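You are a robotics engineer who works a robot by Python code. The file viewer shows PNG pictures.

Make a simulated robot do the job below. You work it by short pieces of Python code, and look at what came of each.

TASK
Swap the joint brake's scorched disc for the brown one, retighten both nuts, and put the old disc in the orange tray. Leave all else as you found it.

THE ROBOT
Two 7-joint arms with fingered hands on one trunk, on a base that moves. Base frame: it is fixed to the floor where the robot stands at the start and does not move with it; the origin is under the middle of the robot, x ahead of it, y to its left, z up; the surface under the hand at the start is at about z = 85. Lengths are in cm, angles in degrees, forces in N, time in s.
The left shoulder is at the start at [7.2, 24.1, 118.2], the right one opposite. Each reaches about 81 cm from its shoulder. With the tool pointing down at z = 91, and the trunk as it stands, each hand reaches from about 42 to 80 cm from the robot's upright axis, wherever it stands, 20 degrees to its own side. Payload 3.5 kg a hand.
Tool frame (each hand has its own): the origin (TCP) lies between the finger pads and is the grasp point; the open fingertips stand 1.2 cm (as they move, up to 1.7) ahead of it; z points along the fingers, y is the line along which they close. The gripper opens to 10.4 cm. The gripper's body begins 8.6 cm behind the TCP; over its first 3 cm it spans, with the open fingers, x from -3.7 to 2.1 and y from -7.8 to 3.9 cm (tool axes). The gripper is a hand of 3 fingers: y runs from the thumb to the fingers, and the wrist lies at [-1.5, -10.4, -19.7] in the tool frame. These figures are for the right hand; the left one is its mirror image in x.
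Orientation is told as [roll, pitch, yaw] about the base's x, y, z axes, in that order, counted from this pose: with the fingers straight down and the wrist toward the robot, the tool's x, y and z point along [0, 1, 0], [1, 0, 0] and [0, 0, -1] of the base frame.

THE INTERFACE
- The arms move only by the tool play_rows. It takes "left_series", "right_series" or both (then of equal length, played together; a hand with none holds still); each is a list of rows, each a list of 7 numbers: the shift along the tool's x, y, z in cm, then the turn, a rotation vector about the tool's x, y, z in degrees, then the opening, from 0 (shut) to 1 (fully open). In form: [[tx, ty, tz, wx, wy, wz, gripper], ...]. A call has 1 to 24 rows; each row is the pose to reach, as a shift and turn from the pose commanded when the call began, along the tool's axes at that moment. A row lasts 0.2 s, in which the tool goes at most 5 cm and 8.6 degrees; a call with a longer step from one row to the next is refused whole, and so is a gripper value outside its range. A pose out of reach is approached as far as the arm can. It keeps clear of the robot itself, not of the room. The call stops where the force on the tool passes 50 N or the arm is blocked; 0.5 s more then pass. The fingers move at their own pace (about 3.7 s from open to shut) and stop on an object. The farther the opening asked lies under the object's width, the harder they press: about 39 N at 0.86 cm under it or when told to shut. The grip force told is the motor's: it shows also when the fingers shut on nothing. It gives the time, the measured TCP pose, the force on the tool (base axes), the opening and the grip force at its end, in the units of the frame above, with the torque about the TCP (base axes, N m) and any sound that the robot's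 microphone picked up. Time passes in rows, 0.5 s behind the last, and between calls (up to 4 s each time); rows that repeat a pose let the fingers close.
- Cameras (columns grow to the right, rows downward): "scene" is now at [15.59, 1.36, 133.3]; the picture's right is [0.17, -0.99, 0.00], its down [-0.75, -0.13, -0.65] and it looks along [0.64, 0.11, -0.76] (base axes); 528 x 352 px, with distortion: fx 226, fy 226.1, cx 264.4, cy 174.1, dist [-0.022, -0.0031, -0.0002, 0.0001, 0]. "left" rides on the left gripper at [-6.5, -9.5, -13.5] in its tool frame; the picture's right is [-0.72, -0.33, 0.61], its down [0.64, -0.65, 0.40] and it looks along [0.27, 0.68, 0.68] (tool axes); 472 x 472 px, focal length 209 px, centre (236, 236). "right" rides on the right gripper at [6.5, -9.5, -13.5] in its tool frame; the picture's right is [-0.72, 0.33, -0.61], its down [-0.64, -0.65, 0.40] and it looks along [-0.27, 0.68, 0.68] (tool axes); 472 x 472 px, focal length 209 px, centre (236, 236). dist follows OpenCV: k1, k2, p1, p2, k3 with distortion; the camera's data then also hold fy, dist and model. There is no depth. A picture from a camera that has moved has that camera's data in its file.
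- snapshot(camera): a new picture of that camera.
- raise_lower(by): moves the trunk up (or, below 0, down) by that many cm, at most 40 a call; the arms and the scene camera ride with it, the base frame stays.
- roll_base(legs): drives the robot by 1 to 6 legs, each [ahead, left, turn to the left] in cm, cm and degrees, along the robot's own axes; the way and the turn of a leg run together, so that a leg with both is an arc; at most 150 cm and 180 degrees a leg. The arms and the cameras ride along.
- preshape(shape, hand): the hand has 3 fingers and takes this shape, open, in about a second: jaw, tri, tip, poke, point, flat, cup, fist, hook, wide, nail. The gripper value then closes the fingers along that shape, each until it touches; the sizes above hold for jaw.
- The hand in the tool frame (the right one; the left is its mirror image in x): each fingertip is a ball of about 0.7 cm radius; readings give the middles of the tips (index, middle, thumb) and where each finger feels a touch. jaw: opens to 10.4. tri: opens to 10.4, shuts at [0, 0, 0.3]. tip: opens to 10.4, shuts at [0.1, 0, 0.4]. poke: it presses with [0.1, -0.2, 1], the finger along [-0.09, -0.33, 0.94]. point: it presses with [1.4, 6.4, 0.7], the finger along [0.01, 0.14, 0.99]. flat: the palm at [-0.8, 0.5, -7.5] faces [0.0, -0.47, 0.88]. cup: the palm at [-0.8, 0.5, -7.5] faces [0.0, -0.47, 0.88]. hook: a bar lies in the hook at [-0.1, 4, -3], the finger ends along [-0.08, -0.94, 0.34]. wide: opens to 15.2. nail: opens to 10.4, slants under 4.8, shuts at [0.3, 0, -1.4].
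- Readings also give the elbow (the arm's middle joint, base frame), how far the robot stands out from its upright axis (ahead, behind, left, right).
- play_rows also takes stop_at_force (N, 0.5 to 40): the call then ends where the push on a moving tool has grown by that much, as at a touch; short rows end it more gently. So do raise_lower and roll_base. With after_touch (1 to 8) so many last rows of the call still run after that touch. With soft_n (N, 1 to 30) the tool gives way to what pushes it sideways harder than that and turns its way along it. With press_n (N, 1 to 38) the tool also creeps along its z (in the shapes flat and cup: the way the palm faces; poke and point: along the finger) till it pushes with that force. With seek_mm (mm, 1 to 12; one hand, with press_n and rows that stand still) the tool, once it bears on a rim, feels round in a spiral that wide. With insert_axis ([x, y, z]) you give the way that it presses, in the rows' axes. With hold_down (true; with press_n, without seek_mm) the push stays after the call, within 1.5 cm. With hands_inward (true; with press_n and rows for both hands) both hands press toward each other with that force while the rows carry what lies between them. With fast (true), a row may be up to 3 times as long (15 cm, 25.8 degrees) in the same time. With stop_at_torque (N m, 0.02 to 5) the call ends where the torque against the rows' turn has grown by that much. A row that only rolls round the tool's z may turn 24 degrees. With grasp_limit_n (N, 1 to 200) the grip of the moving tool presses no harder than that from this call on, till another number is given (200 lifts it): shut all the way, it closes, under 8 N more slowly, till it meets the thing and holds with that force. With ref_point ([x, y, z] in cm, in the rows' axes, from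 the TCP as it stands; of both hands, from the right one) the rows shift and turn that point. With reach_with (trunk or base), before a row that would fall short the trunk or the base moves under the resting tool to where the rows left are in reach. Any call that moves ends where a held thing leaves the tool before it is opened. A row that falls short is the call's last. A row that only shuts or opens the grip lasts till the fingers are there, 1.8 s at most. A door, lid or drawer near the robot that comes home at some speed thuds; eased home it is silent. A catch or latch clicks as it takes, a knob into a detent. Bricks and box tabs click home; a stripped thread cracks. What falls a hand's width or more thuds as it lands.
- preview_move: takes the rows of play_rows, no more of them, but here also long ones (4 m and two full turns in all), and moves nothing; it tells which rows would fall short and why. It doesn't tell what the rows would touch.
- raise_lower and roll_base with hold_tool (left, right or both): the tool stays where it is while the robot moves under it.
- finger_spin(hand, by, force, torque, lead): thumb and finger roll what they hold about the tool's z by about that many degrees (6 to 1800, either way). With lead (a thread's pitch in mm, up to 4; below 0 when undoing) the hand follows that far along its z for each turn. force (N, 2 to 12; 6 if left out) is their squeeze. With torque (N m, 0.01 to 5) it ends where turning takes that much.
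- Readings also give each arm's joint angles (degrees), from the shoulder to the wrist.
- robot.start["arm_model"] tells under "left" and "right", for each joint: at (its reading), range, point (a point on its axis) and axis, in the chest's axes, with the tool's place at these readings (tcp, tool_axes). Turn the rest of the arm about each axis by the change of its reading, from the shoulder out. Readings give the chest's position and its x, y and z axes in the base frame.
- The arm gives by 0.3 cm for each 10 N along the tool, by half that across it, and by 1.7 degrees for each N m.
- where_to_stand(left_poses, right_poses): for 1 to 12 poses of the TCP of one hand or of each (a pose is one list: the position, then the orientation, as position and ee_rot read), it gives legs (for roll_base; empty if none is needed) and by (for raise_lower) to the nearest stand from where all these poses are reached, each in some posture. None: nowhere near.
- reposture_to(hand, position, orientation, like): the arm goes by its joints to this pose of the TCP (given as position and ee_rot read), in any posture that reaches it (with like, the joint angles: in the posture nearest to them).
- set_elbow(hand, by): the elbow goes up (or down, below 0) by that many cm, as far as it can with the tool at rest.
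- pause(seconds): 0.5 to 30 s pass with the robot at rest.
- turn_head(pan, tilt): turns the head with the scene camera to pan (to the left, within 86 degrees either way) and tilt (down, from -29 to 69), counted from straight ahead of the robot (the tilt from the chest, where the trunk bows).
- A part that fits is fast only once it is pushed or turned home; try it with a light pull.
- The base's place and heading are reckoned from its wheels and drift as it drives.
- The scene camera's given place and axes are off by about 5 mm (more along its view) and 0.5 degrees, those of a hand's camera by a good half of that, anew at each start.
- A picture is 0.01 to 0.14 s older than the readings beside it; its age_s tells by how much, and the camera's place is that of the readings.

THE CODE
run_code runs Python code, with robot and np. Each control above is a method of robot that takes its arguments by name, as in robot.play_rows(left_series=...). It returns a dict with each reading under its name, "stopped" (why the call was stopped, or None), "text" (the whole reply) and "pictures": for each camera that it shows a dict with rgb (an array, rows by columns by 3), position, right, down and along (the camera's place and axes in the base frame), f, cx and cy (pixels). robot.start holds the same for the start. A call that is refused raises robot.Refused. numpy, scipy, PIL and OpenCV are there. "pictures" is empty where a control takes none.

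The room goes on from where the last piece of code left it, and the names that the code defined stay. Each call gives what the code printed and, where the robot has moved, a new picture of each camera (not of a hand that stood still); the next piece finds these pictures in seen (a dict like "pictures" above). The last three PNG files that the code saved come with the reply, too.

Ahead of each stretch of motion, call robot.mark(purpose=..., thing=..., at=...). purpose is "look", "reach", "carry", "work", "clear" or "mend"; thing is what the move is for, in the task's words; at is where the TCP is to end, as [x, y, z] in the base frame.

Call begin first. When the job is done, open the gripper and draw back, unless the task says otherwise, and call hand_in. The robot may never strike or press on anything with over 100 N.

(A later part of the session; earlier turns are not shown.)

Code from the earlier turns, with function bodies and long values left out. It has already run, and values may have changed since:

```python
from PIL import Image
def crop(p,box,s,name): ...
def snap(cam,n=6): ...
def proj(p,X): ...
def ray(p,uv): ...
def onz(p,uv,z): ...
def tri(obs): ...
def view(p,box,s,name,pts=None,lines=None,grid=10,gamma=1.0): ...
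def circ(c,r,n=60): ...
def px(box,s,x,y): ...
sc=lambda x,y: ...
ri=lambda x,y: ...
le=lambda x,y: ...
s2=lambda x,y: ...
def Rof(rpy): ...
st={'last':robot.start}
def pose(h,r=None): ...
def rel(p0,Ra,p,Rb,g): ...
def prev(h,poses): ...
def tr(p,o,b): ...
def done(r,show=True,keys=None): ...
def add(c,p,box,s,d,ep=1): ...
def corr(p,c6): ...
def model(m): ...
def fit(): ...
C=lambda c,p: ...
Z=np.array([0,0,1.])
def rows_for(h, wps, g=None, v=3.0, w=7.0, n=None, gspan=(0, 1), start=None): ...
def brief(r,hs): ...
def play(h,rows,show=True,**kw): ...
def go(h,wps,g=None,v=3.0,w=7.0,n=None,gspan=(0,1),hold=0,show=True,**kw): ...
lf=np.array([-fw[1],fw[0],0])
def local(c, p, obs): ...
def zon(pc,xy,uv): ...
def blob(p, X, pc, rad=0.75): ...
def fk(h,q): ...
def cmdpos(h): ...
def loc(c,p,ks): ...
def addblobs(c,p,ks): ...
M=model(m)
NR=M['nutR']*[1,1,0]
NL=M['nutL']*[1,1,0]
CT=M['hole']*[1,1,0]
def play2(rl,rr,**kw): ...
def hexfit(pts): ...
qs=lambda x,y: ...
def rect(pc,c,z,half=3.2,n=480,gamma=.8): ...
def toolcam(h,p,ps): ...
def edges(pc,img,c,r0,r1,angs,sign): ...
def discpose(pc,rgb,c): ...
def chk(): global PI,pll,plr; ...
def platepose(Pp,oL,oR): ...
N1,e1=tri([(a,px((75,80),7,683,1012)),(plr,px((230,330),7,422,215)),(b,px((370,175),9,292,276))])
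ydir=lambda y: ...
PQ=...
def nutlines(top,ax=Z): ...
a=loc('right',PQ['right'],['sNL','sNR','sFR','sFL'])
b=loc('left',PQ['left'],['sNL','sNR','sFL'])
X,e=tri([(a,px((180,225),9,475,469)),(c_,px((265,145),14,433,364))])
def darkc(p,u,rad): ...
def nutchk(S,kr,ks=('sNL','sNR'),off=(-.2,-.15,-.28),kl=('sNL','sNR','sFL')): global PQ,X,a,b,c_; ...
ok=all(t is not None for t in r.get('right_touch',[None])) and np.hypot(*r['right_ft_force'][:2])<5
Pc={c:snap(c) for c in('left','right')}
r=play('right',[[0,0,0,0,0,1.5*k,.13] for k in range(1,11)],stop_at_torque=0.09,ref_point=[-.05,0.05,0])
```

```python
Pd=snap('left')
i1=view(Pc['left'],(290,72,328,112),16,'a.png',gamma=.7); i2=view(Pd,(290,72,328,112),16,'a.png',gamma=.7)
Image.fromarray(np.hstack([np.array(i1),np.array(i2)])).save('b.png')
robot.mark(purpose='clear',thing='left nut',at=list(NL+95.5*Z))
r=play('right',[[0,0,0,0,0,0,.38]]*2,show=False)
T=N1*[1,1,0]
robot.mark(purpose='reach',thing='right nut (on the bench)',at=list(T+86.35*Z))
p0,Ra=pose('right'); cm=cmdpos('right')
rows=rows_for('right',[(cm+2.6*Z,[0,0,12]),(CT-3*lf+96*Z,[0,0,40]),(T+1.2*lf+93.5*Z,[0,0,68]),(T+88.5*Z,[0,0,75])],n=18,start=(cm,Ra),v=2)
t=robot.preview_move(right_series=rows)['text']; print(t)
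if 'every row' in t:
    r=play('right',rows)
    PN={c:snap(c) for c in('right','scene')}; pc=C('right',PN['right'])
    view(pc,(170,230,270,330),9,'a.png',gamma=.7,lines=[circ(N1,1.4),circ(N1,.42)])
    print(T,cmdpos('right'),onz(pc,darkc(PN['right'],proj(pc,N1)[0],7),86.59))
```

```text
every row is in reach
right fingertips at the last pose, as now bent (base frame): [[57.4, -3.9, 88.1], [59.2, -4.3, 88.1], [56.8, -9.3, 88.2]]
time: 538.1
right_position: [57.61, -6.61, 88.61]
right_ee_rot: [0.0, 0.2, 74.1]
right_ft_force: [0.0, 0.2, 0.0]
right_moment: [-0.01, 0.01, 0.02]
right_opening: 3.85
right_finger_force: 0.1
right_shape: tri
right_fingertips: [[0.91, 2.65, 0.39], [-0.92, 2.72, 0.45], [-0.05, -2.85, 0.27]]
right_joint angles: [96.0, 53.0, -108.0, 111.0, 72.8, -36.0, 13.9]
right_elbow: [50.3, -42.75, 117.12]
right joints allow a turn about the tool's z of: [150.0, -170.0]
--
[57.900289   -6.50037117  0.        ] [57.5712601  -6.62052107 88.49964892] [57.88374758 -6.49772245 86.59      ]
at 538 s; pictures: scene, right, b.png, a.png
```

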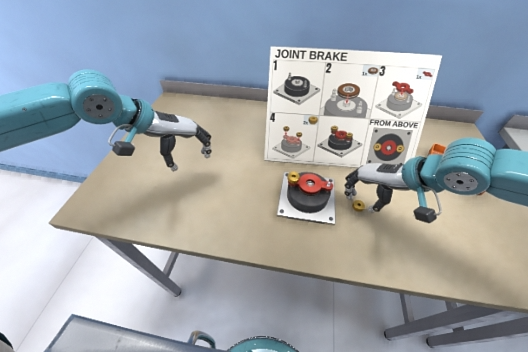

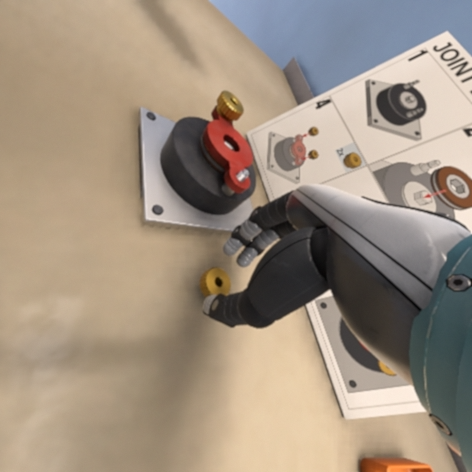

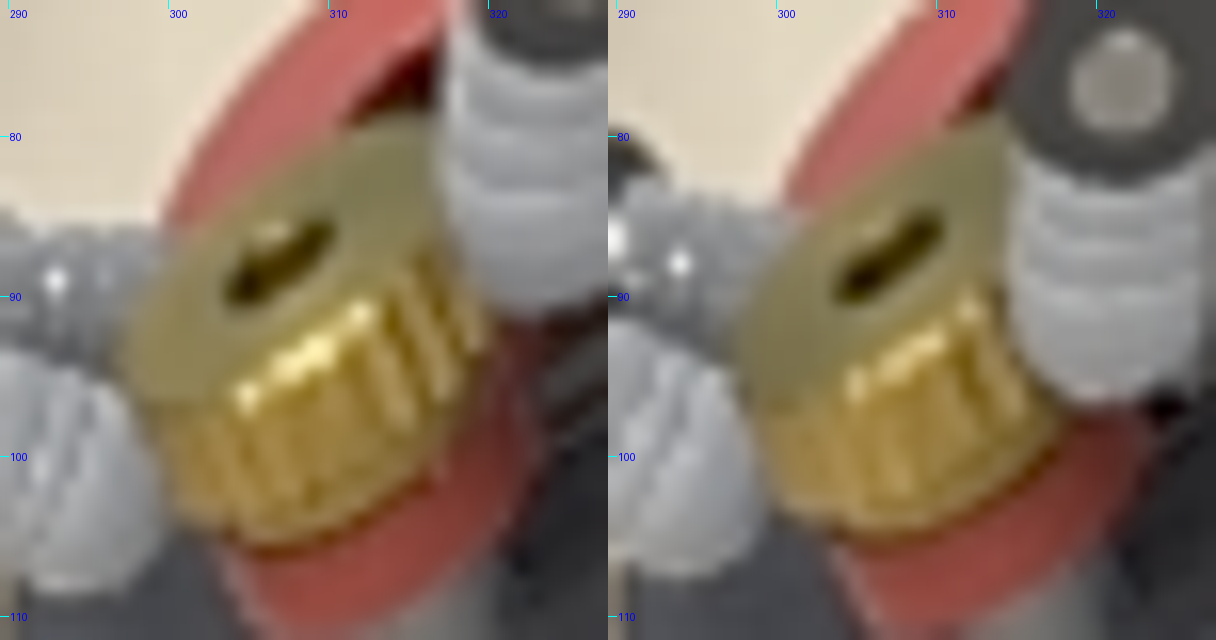

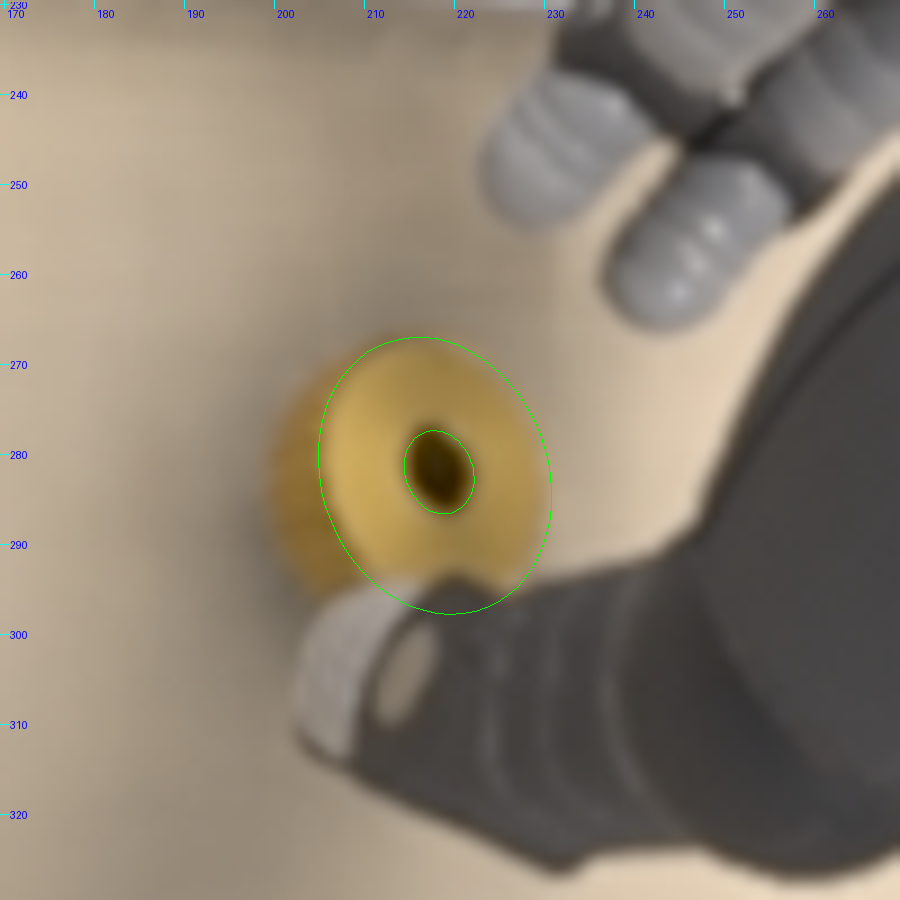

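```python
p0,Ra=pose('right'); cm=cmdpos('right')
rows=rows_for('right',[(T+87.6*Z,[0,0,75]),(T+86.36*Z,[0,0,75])],g=.33,n=5,start=((cm+p0)/2,Ra))
r=play('right',rows,stop_at_force=4)
r=play('right',[[0,0,0,0,0,0,0.13]]*3,grasp_limit_n=9)
PN=snap('right'); pc=C('right',PN)
view(pc,(180,225,280,325),9,'a.png',gamma=.7,lines=nutlines(N1))
p0,Ra=pose('right'); e=Ra.T@(onz(pc,darkc(PN,proj(pc,N1)[0],7),86.59)-p0); print(e)
```

```text
time: 539.5
right_position: [57.86, -6.52, 86.21]
right_ee_rot: [0.0, 0.1, 74.6]
right_ft_force: [-0.3, 0.1, 0.3]
right_moment: [-0.01, 0.01, 0.02]
right_opening: 3.42
right_finger_force: 0.1
right_shape: tri
right_fingertips: [[0.88, 2.53, 0.45], [-0.88, 2.54, 0.42], [0.11, -2.55, 0.26]]
right_joint angles: [93.0, 51.8, -108.5, 108.4, 71.4, -33.5, 12.8]
right_elbow: [50.19, -41.97, 116.1]
right joints allow a turn about the tool's z of: [160.0, 0.0]
--
time: 540.9
right_position: [57.87, -6.52, 86.2]
right_ee_rot: [-0.1, 0.1, 74.6]
right_ft_force: [-0.2, -0.6, 1.0]
right_mean force: [-0.12, -0.02, 0.02]
right_moment: [0.01, -0.03, 0.03]
right_opening: 2.14
right_finger_force: 9.0
right_shape: tri
right_fingertips: [[0.93, 1.71, 0.36], [-0.93, 1.71, 0.34], [0.01, -1.9, 0.3]]
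right_touch: [[0.7, 1.29, 0.37], [-0.64, 1.34, 0.4], [0.07, -1.3, 0.29]]
right_joint angles: [93.0, 51.8, -108.5, 108.4, 71.4, -33.5, 12.8]
right_elbow: [50.19, -41.97, 116.1]
right joints allow a turn about the tool's z of: [160.0, 0.0]
--
[ 0.0335037   0.14229175 -0.39030801]
at 541 s; pictures: scene, right, a.png
```

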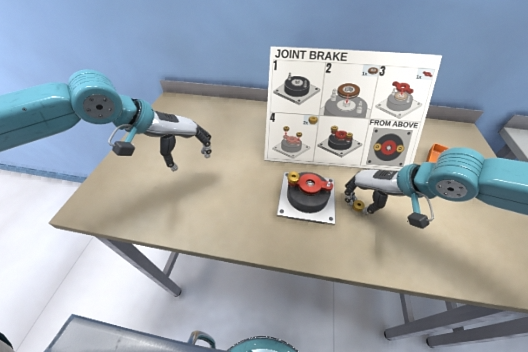

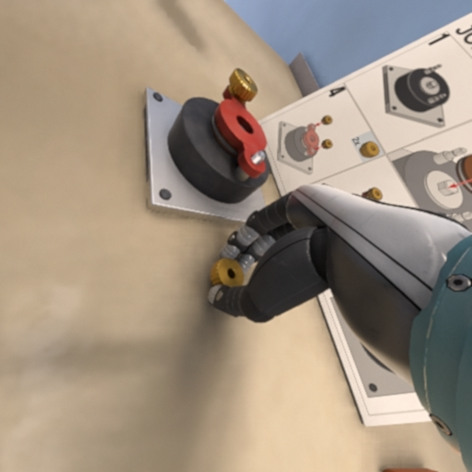

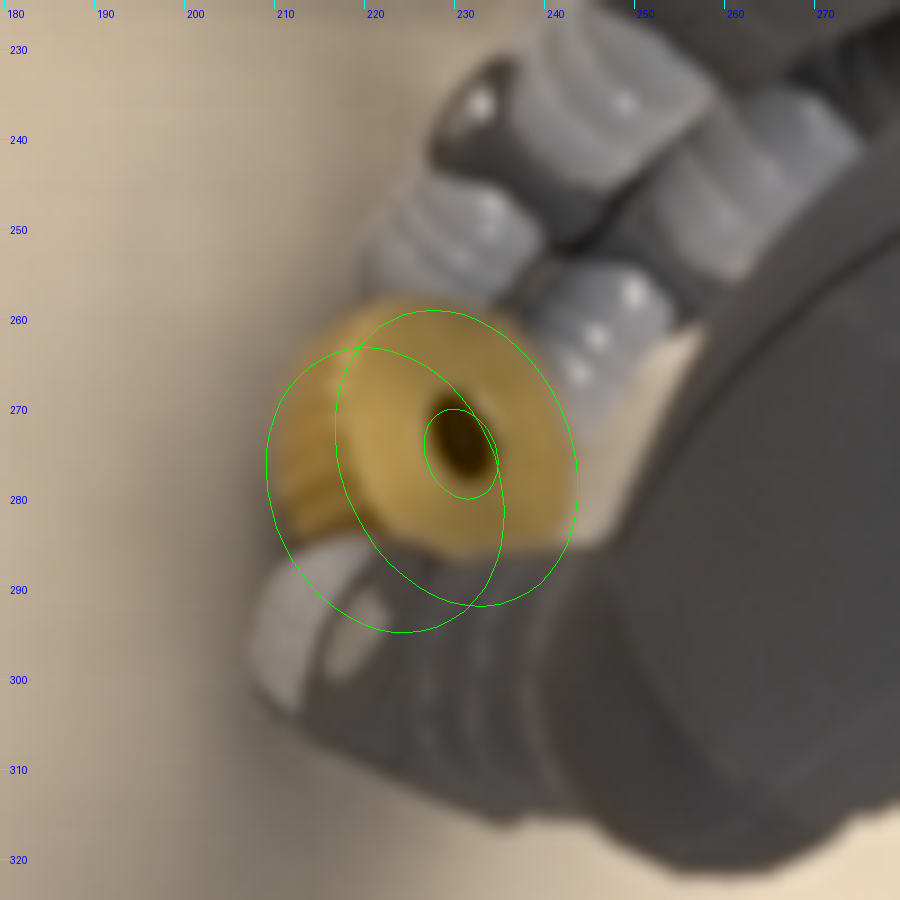

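```python
e=np.array([.02,.07,-.35]); YN=165; T=NR-(Rof([0,0,YN])@e)*[1,1,0]
robot.mark(purpose='carry',thing='right nut (onto its stud)',at=list(T+93.05*Z))
p0,Ra=pose('right'); start=(cmdpos('right'),Ra)
rows=rows_for('right',[(p0+3*Z,[0,0,80]),(p0+[-.3,1.5,8],[0,0,110]),(T+[.4,-1.5,95.5],[0,0,155]),(T+94.0*Z,[0,0,YN])],n=20,v=2,start=start)
t=robot.preview_move(right_series=rows)['text']; print(t)
if 'every row' in t:
    r=play('right',rows)
    nutchk(NR,['sNR','sFR','sFL'],off=e); print(cmdpos('right'))
```

```text
every row is in reach
right fingertips at the last pose, as now bent (base frame): [[53.7, 1.3, 93.7], [54.1, 3.0, 93.7], [57.4, 1.2, 93.7]]
time: 545.3
right_position: [55.44, 1.84, 93.98]
right_ee_rot: [-0.1, -0.5, 165.4]
right_ft_force: [0.5, -0.4, -0.5]
right_moment: [-0.01, 0.02, 0.01]
right_opening: 2.13
right_finger_force: 8.8
right_shape: tri
right_fingertips: [[0.93, 1.71, 0.36], [-0.93, 1.71, 0.34], [0.01, -1.9, 0.3]]
right_touch: [[0.69, 1.22, 0.32], [-0.6, 1.25, 0.4], [0.0, -1.48, 0.32]]
right_joint angles: [93.5, 16.2, -91.8, 58.9, 124.7, -91.6, -100.6]
right_elbow: [52.34, -23.74, 116.26]
right joints allow a turn about the tool's z of: [80.0, -80.0]
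--
[array([ 0.46, -0.58]), array([ 0.59, -0.44]), array([ 0.7 , -0.31])]
local [-0.04  0.05  0.04 -0.03 -0.05  0.01] 1.0
[array([ 1.33, -0.06]), array([ 1.2 , -0.05]), array([ 0.99, -0.08])]
local [-0.08  0.    0.01  0.01 -0.09 -0.05] 1.4
[array([0.13, 0.03]), array([ 0.05, -0.11])]
local [-0.01  0.   -0.   -0.   -0.01  0.02] 0.2
nut [55.53  1.78 94.45] [array([1. , 0.5]), array([0.3, 0.3])] err [5.000e-02 5.000e-02 9.445e+01] in tool [ 0.03 -0.1  -0.48]
[55.54919206  1.71748323 94.03163623]
at 545 s; pictures: scene, right, a.png, b.png, c.png
```

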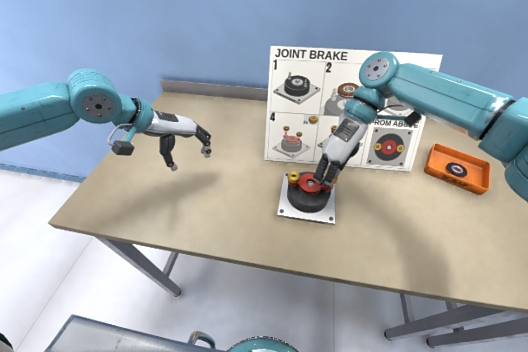

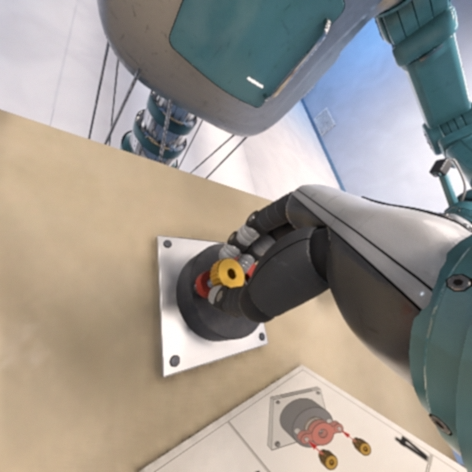

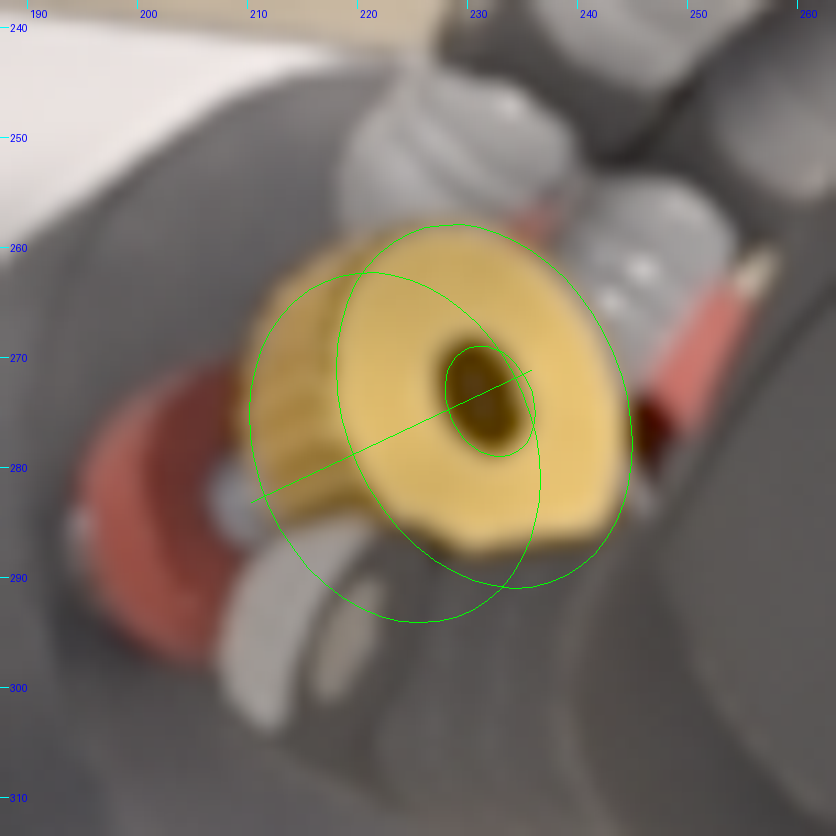

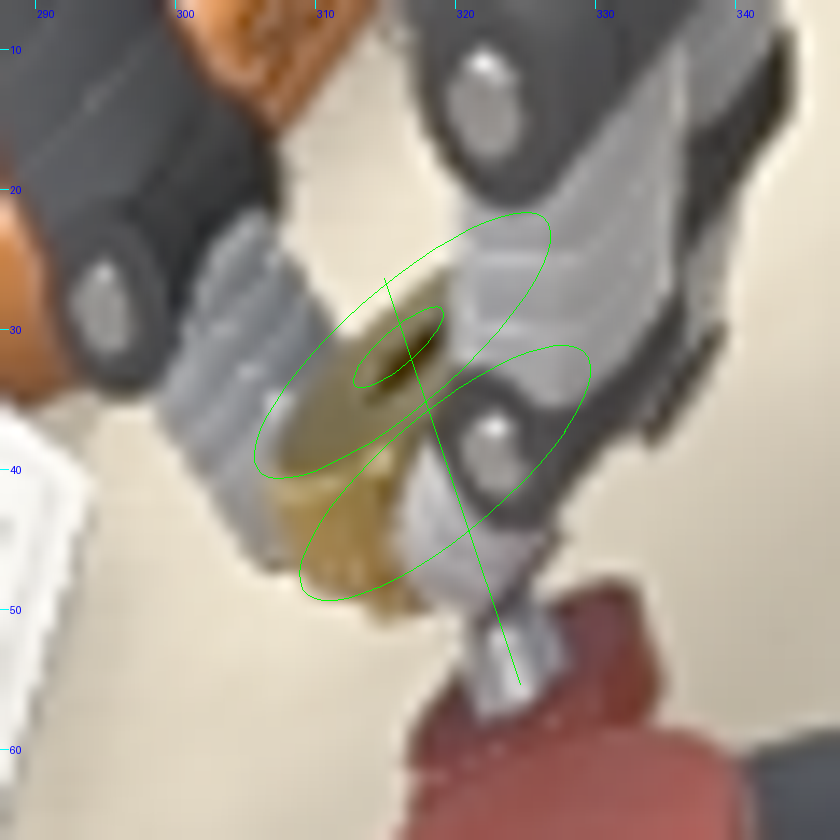

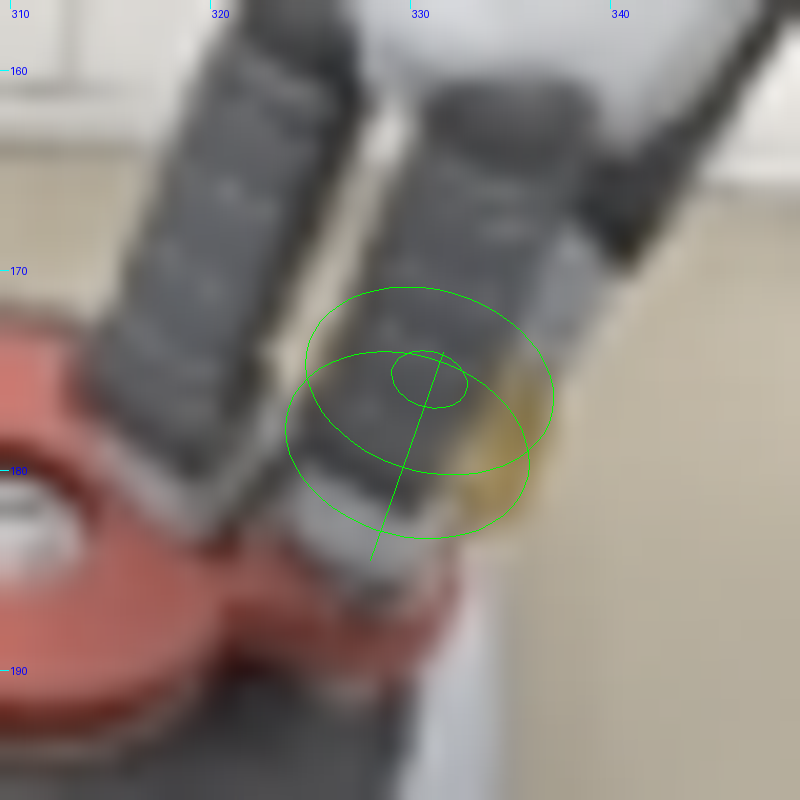

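```python
def nutchk2(S,kr,z):
    global PQ,a,b,X
    PQ={c:snap(c) for c in('right','left')}
    a=loc('right',PQ['right'],kr); b=loc('left',PQ['left'],('sNL','sNR','sFL'))
    ua=darkc(PQ['right'],proj(a,S+z*Z)[0],8); ub=darkc(PQ['left'],proj(b,S+z*Z)[0],3.5)
    za=zon(a,S,ua); print('on axis',za,zon(b,S,ub)); X=S+za[0]*Z
    for q,n,h,s in((a,'a.png',38,11),(b,'b.png',30,14)):
        u=proj(q,X-.8*Z)[0].astype(int); view(q,(u[0]-h,u[1]-h,u[0]+h,u[1]+h),s,n,gamma=.65,lines=nutlines(X)+[[S+91.2*Z,S+95*Z]])
p0,Ra=pose('right')
r=play('right',[[*map(float,Ra.T@(-z*Z)),0,0,0,.13] for z in (.2,.4,.55,.7,.82,.94,1.06,1.18,1.3)],stop_at_force=2)
nutchk2(NR,['sNR','sFR','sFL'],pose('right')[0][2]+.35)
print(robot.preview_move(right_series=[[0,0,0,0,0,16.*k,.13] for k in range(1,13)])['text'])
```

```text
time: 547.4
right_position: [55.46, 1.77, 93.09]
right_ee_rot: [-0.1, -0.5, 165.3]
right_ft_force: [-0.1, 0.2, -1.3]
right_moment: [0.02, 0.02, 0.01]
right_opening: 2.1
right_finger_force: 9.6
right_shape: tri
right_fingertips: [[0.93, 1.71, 0.36], [-0.93, 1.71, 0.34], [0.01, -1.9, 0.3]]
right_touch: [[0.74, 1.3, 0.46], [-0.61, 1.29, 0.38], [-0.02, -1.37, 0.31]]
right_joint angles: [92.5, 16.1, -91.8, 58.5, 124.0, -91.1, -101.1]
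right_elbow: [51.92, -23.28, 115.75]
right joints allow a turn about the tool's z of: [250.0, -80.0]
stopped in row 8 (right hand): the force on the tool changed by as much as was asked; the commanded pose now lies on the row's line, as far along as the tool got
--
[array([-0.65, -0.1 ]), array([-0.68,  0.31]), array([-0.36,  0.13])]
local [ 0.03  0.01  0.05  0.    0.04 -0.  ] 0.5
[array([ 1.35, -0.16]), array([ 1.21, -0.14]), array([ 1.03, -0.13])]
local [-0.08  0.01  0.01  0.01 -0.09 -0.04] 1.5
on axis (np.float64(93.41), array([-0. , -0.1])) (np.float64(93.34), array([ 0., -0.]))
every row is in reach
right fingertips at the last pose, as now bent (base frame): [[57.5, 1.7, 92.7], [56.7, 0.1, 92.7], [53.8, 2.5, 92.9]]
at 547 s; pictures: scene, right, a.png, b.png
```

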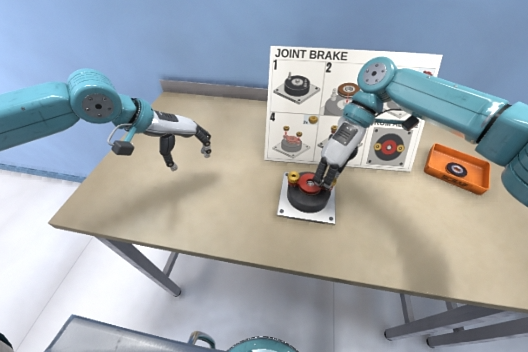

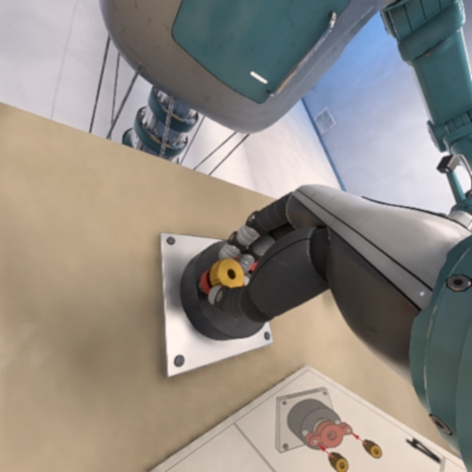

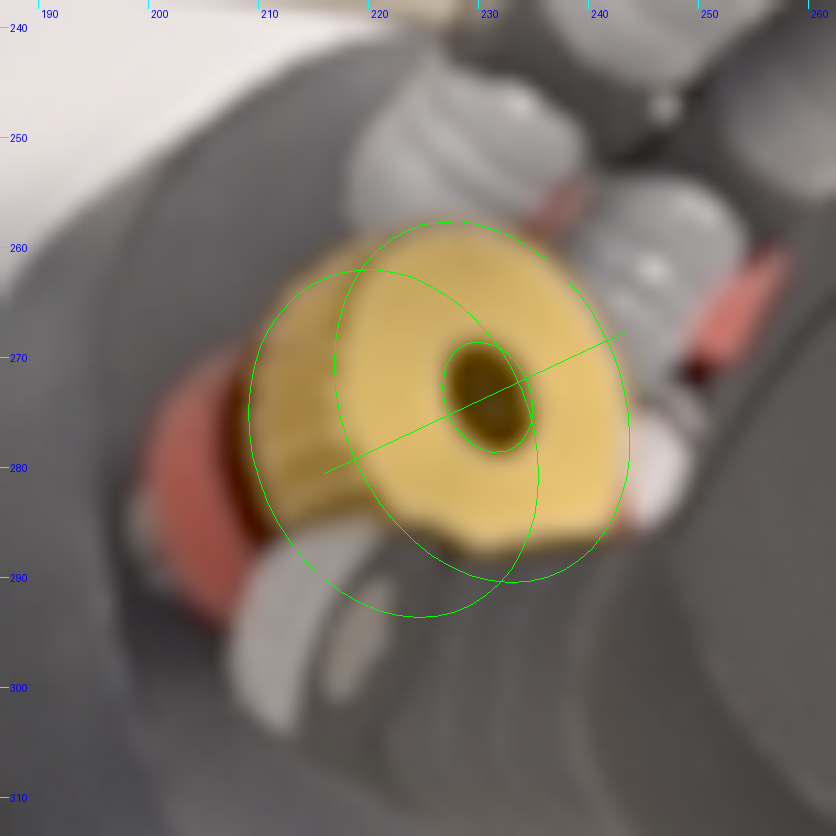

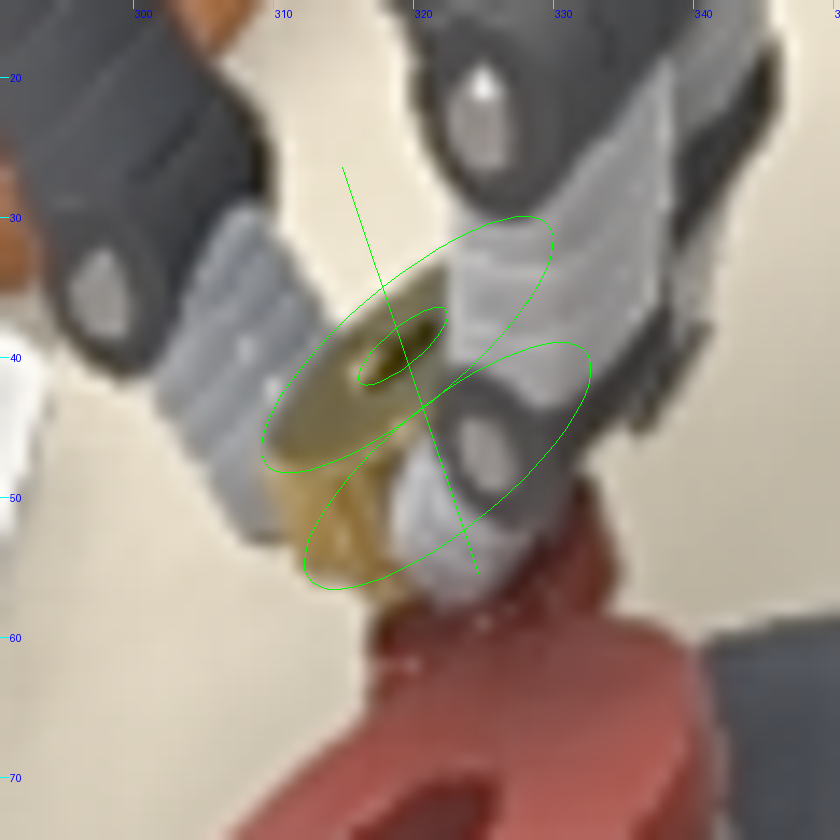

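```python
robot.mark(purpose='work',thing='right nut (screw on and tighten)',at=list(NR+92.65*Z))
rows=[[0,0,0,0,0,8.*k,.13] for k in range(1,24)]
r=play('right',rows,ref_point=[0,.04,0],press_n=2,stop_at_torque=0.12)
totR=165.3-r['right_ee_rot'][2]; print(totR,cmdpos('right'))
nutchk2(NR,['sNR','sNL','sFL'],93.33)
```

```text
time: 552.4
right_position: [55.37, 1.62, 92.93]
right_ee_rot: [0.0, 0.4, -19.0]
right_ft_force: [1.4, -2.1, 0.2]
right_moment: [-0.03, -0.01, 0.01]
right_opening: 2.14
right_finger_force: 9.2
right_shape: tri
right_fingertips: [[0.93, 1.71, 0.36], [-0.82, 1.77, 0.38], [-0.12, -2.01, 0.33]]
right_touch: [[0.71, 1.35, 0.48], [-0.58, 1.29, 0.42], [0.04, -1.48, 0.35]]
right_joint angles: [88.3, 15.8, -90.0, 102.2, 50.1, -111.3, 123.0]
right_elbow: [51.75, -23.56, 113.76]
right joints allow a turn about the tool's z of: [60.0, -260.0]
--
184.3 [55.42224654  1.6874468  92.9039444 ]
[array([0.11, 0.72]), array([-0.28,  0.64]), array([-0.31, -0.72])]
local [-0.06  0.02  0.08  0.02  0.01 -0.1 ] 5.6
[array([ 1.26, -0.25]), array([ 1.17, -0.26]), array([ 1.06, -0.25])]
local [-0.08  0.02  0.   -0.01 -0.09 -0.04] 1.5
on axis (np.float64(93.29), array([0., 0.])) (np.float64(93.32), array([-0.9,  0.3]))
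at 552 s; pictures: scene, right, a.png, b.png
```

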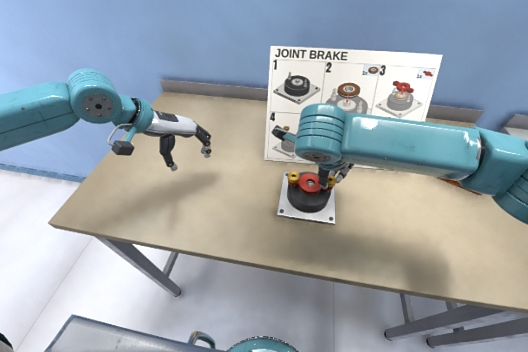

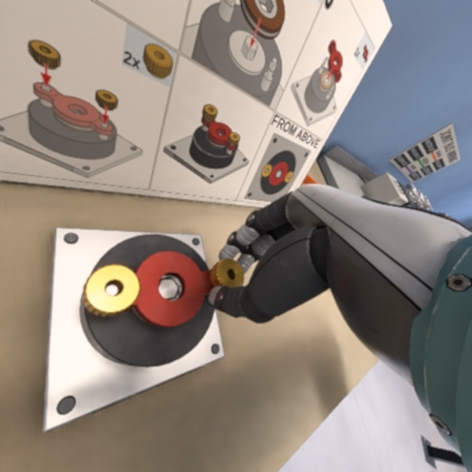

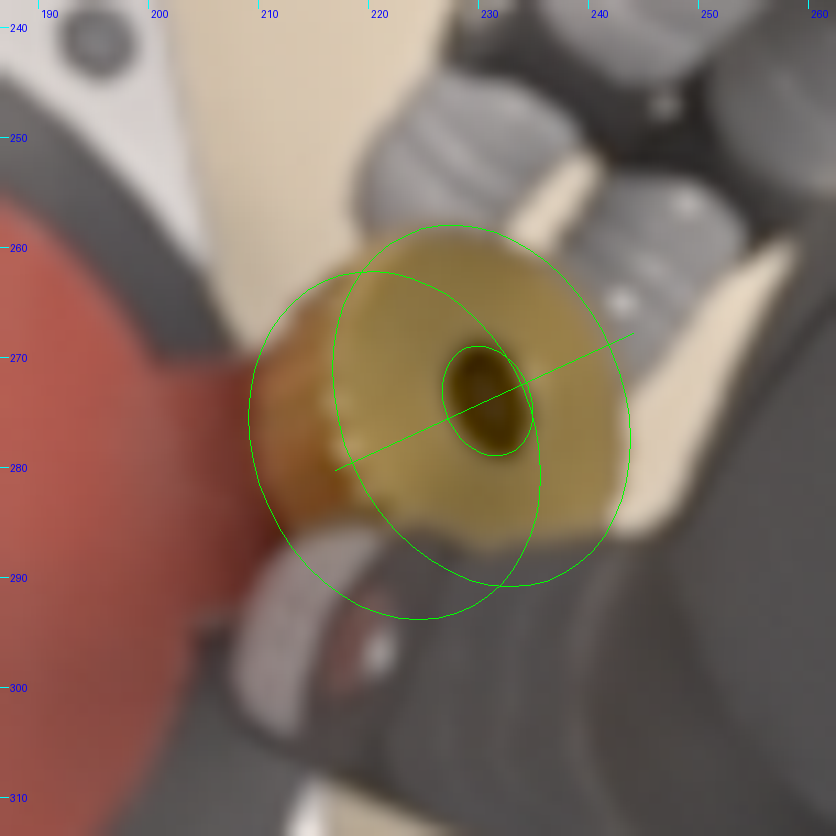

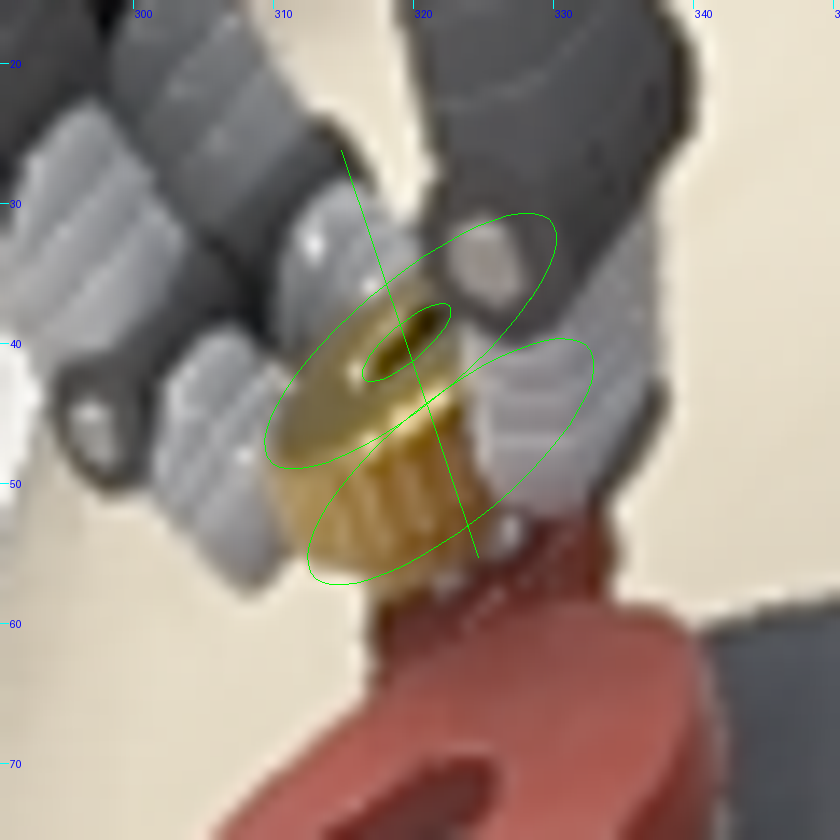

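```python
def prof(A,n):
    t=np.arange(1,n+1)/n; return [float(v) for v in A*(0.6*t+0.4*(3*t*t-2*t**3))]
def stroke(A=184,tq=0.12):
    global totR
    p0,Ra=pose('right'); cm=cmdpos('right'); y0=st['last']['right_ee_rot'][2]
    zt=max(92.66,min(92.95,93.39-totR/360*.125-.03-.27))
    d=[float(v) for v in Ra.T@(NR+zt*Z-cm)]
    back=165-y0
    r=play('right',[[0,0,0,0,0,0,.34],[*d,0,0,-5,.34]]+[[*d,0,0,-5-a_,.34] for a_ in prof(back-5,11)]+[[*d,0,0,-back,.13]]*2,show=False)
    if r['stopped']: brief(r,['right']); return r
    f0=r['right_ft_force']; ys=r['right_ee_rot'][2]
    if np.hypot(*f0[:2])>7 or not all(t is not None for t in r.get('right_touch',[None])): print('check'); brief(r,['right']); r['stopped']='check'; return r
    r=play('right',[[0,0,0,0,0,a_,.13] for a_ in prof(A,15)],show=False,stop_at_torque=tq)
    totR+=ys-r['right_ee_rot'][2]
    print(round(totR),r['time'],r['right_position'],r['right_ee_rot'],f0,r['right_ft_force'],r['right_moment'],r['right_opening'],r['stopped'])
    return r
for i in range(3):
    r=stroke()
    if r['stopped']: break
nutchk2(NR,['sNR','sNL','sFL'],93.39-totR/360*.125)
```

```text
368 561.0 [55.4, 1.8, 92.9] [-0.1, 0.2, -18.7] [0.2, 0.4, -0.5] [2.1, -1.2, 0.2] [0.0, -0.03, 0.06] 2.19 None
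552 569.5 [55.29, 1.71, 92.96] [0.6, 0.1, -18.6] [2.6, 0.9, -0.3] [-1.9, -3.5, 0.6] [0.02, -0.03, 0.01] 2.37 None
735 578.5 [55.45, 1.8, 92.93] [0.5, 0.3, -18.9] [2.1, -0.1, 0.2] [-1.9, 0.5, 0.3] [-0.03, -0.02, -0.01] 2.43 None
[array([0.65, 0.78]), array([1.8 , 1.02]), array([0.5 , 0.49])]
local [-0.09 -0.06  0.   -0.04  0.04  0.07] 7.1
[array([ 1.24, -0.09]), array([ 1.2 , -0.11]), array([ 1.02, -0.08])]
local [-0.08  0.01  0.01  0.   -0.09 -0.05] 1.3
on axis (np.float64(93.07), array([0. , 0.1])) (np.float64(93.12), array([-1. ,  0.3]))
at 578 s; pictures: scene, right, a.png, b.png
```

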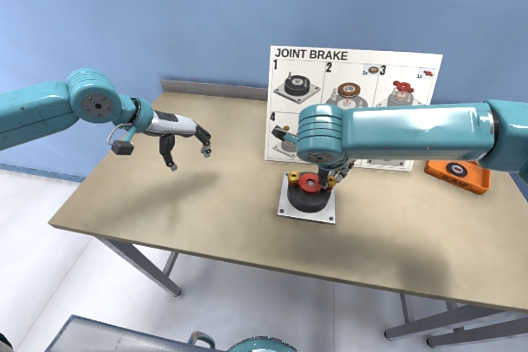

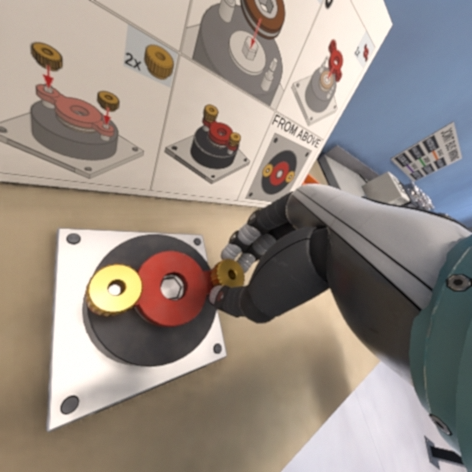

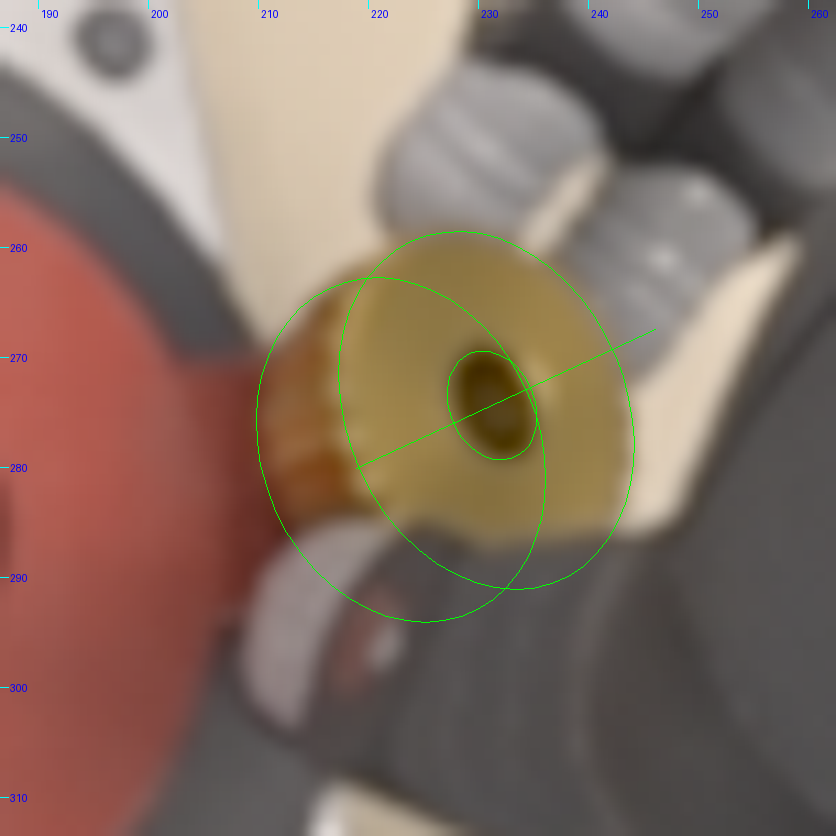

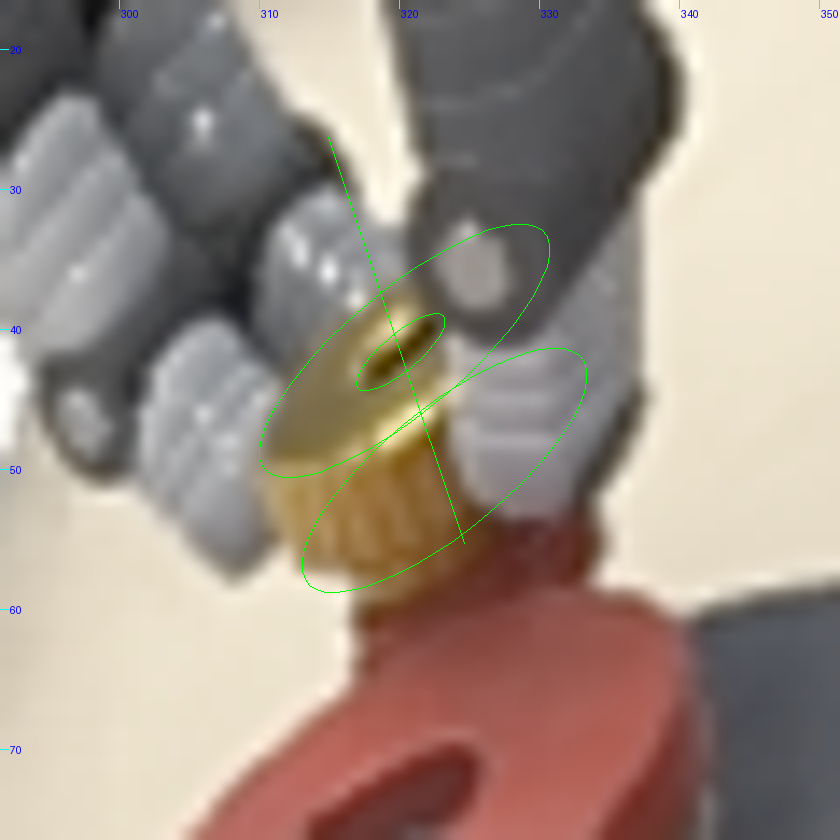

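```python
def stroke(A=184,tq=0.12,lim=13):
    global totR
    p0,Ra=pose('right'); cm=cmdpos('right'); y0=st['last']['right_ee_rot'][2]
    zt=max(92.62,min(92.95,93.39-totR/360*.125-.03-.33))
    d=[float(v) for v in Ra.T@(NR+zt*Z-cm)]
    back=165-y0
    r=play('right',[[0,0,0,0,0,0,.34],[*d,0,0,-5,.34]]+[[*d,0,0,-5-a_,.34] for a_ in prof(back-5,11)]+[[*d,0,0,-back,.13]]*2,show=False,grasp_limit_n=lim)
    if r['stopped']: brief(r,['right']); return r
    f0=r['right_ft_force']; ys=r['right_ee_rot'][2]
    if np.hypot(*f0[:2])>7 or not all(t is not None for t in r.get('right_touch',[None])): print('check'); brief(r,['right']); r['stopped']='check'; return r
    r=play('right',[[0,0,0,0,0,a_,.13] for a_ in prof(A,17)],show=False,stop_at_torque=tq)
    totR+=ys-r['right_ee_rot'][2]
    print(round(totR),r['time'],r['right_position'],r['right_ee_rot'],f0,r['right_ft_force'],r['right_moment'],r['right_opening'],r['stopped'])
    return r
for i in range(5):
    r=stroke()
    if r['stopped']: break
brief(r,['right'])
PR=snap('right'); pc=C('right',PR); view(pc,(120,200,330,440),4.5,'c.png',gamma=.7,pts=[M[k] for k in M])
```

```text
919 587.6 [55.52, 1.73, 92.69] [0.3, 0.1, -19.4] [2.6, -0.2, 0.4] [-1.7, -1.1, 0.1] [-0.04, 0.01, 0.04] 2.21 None
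1103 596.9 [55.32, 1.76, 92.68] [0.3, 0.3, -18.9] [2.9, -0.1, 0.4] [-2.9, -2.0, 0.2] [-0.02, 0.03, 0.04] 2.3 None
1287 606.4 [55.48, 1.76, 92.6] [0.4, 0.1, -19.2] [0.7, -0.2, -0.8] [-2.3, -0.3, 0.5] [0.02, -0.02, 0.05] 2.03 None
1471 615.4 [55.47, 1.59, 92.65] [0.2, 0.2, -19.2] [0.7, -0.2, 0.7] [0.3, -2.2, -1.5] [-0.02, -0.05, 0.06] 2.05 None
1527 622.6 [55.61, 1.64, 92.63] [0.1, 0.1, 108.9] [-0.7, 0.9, 0.8] [1.1, -0.3, 0.3] [0.02, 0.05, 0.12] 2.0 stopped in row 7 (right hand): the torque grew by the amount asked; the commanded pose is now the measured one
time: 622.6
right_position: [55.61, 1.64, 92.63]
right_ee_rot: [0.1, 0.1, 108.9]
right_ft_force: [1.1, -0.3, 0.3]
right_moment: [0.02, 0.05, 0.12]
right_opening: 2.0
right_finger_force: 13.2
right_shape: tri
right_fingertips: [[0.96, 1.7, 0.43], [-0.89, 1.69, 0.41], [-0.27, -1.87, 0.27]]
right_touch: [[0.65, 1.28, 0.38], [-0.64, 1.31, 0.37], [-0.15, -1.35, 0.3]]
right_joint angles: [96.2, 36.2, -98.9, 92.6, 110.8, -49.0, -39.2]
right_elbow: [52.67, -34.44, 117.3]
right joints allow a turn about the tool's z of: [190.0, -140.0]
stopped in row 7 (right hand): the torque grew by the amount asked; the commanded pose is now the measured one
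--
at 623 s; pictures: scene, right, c.png
```

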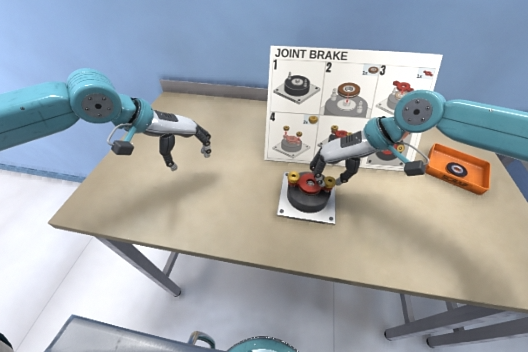

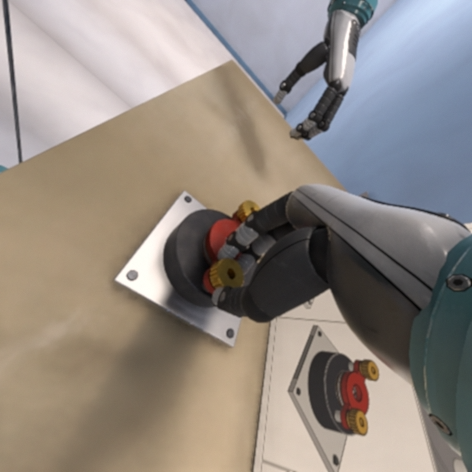

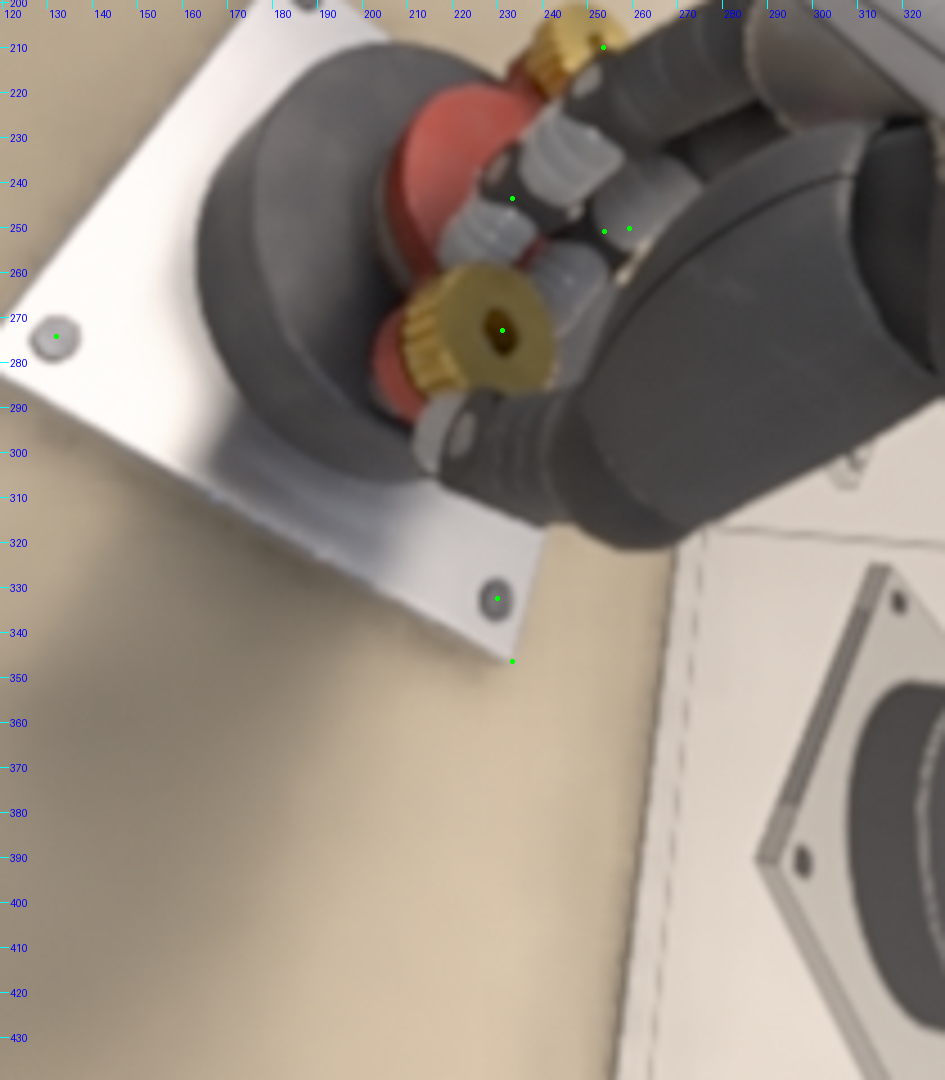

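```python
y0=r['right_ee_rot'][2]
r=play('right',[[0,0,0,0,0,0,.13]]+[[0,0,0,0,0,2.*k,.13] for k in range(1,21)],stop_at_torque=0.12,grasp_limit_n=20)
totR+=y0-r['right_ee_rot'][2]; print(totR)
```

```text
time: 624.1
right_position: [55.61, 1.61, 92.63]
right_ee_rot: [0.2, 0.0, 104.6]
right_ft_force: [0.8, -0.6, -0.1]
right_moment: [-0.01, 0.02, 0.27]
right_opening: 1.84
right_finger_force: 19.9
right_shape: tri
right_fingertips: [[0.98, 1.66, 0.4], [-0.99, 1.7, 0.47], [-0.27, -1.87, 0.27]]
right_touch: [[0.65, 1.39, 0.43], [-0.72, 1.24, 0.42], [-0.14, -1.31, 0.35]]
right_joint angles: [97.0, 37.1, -100.1, 94.9, 107.8, -46.4, -32.9]
right_elbow: [52.79, -34.84, 117.6]
right joints allow a turn about the tool's z of: [190.0, -140.0]
stopped in row 4 (right hand): the torque grew by the amount asked; the commanded pose is now the measured one
--
1531.3
at 624 s; pictures: scene, right
```

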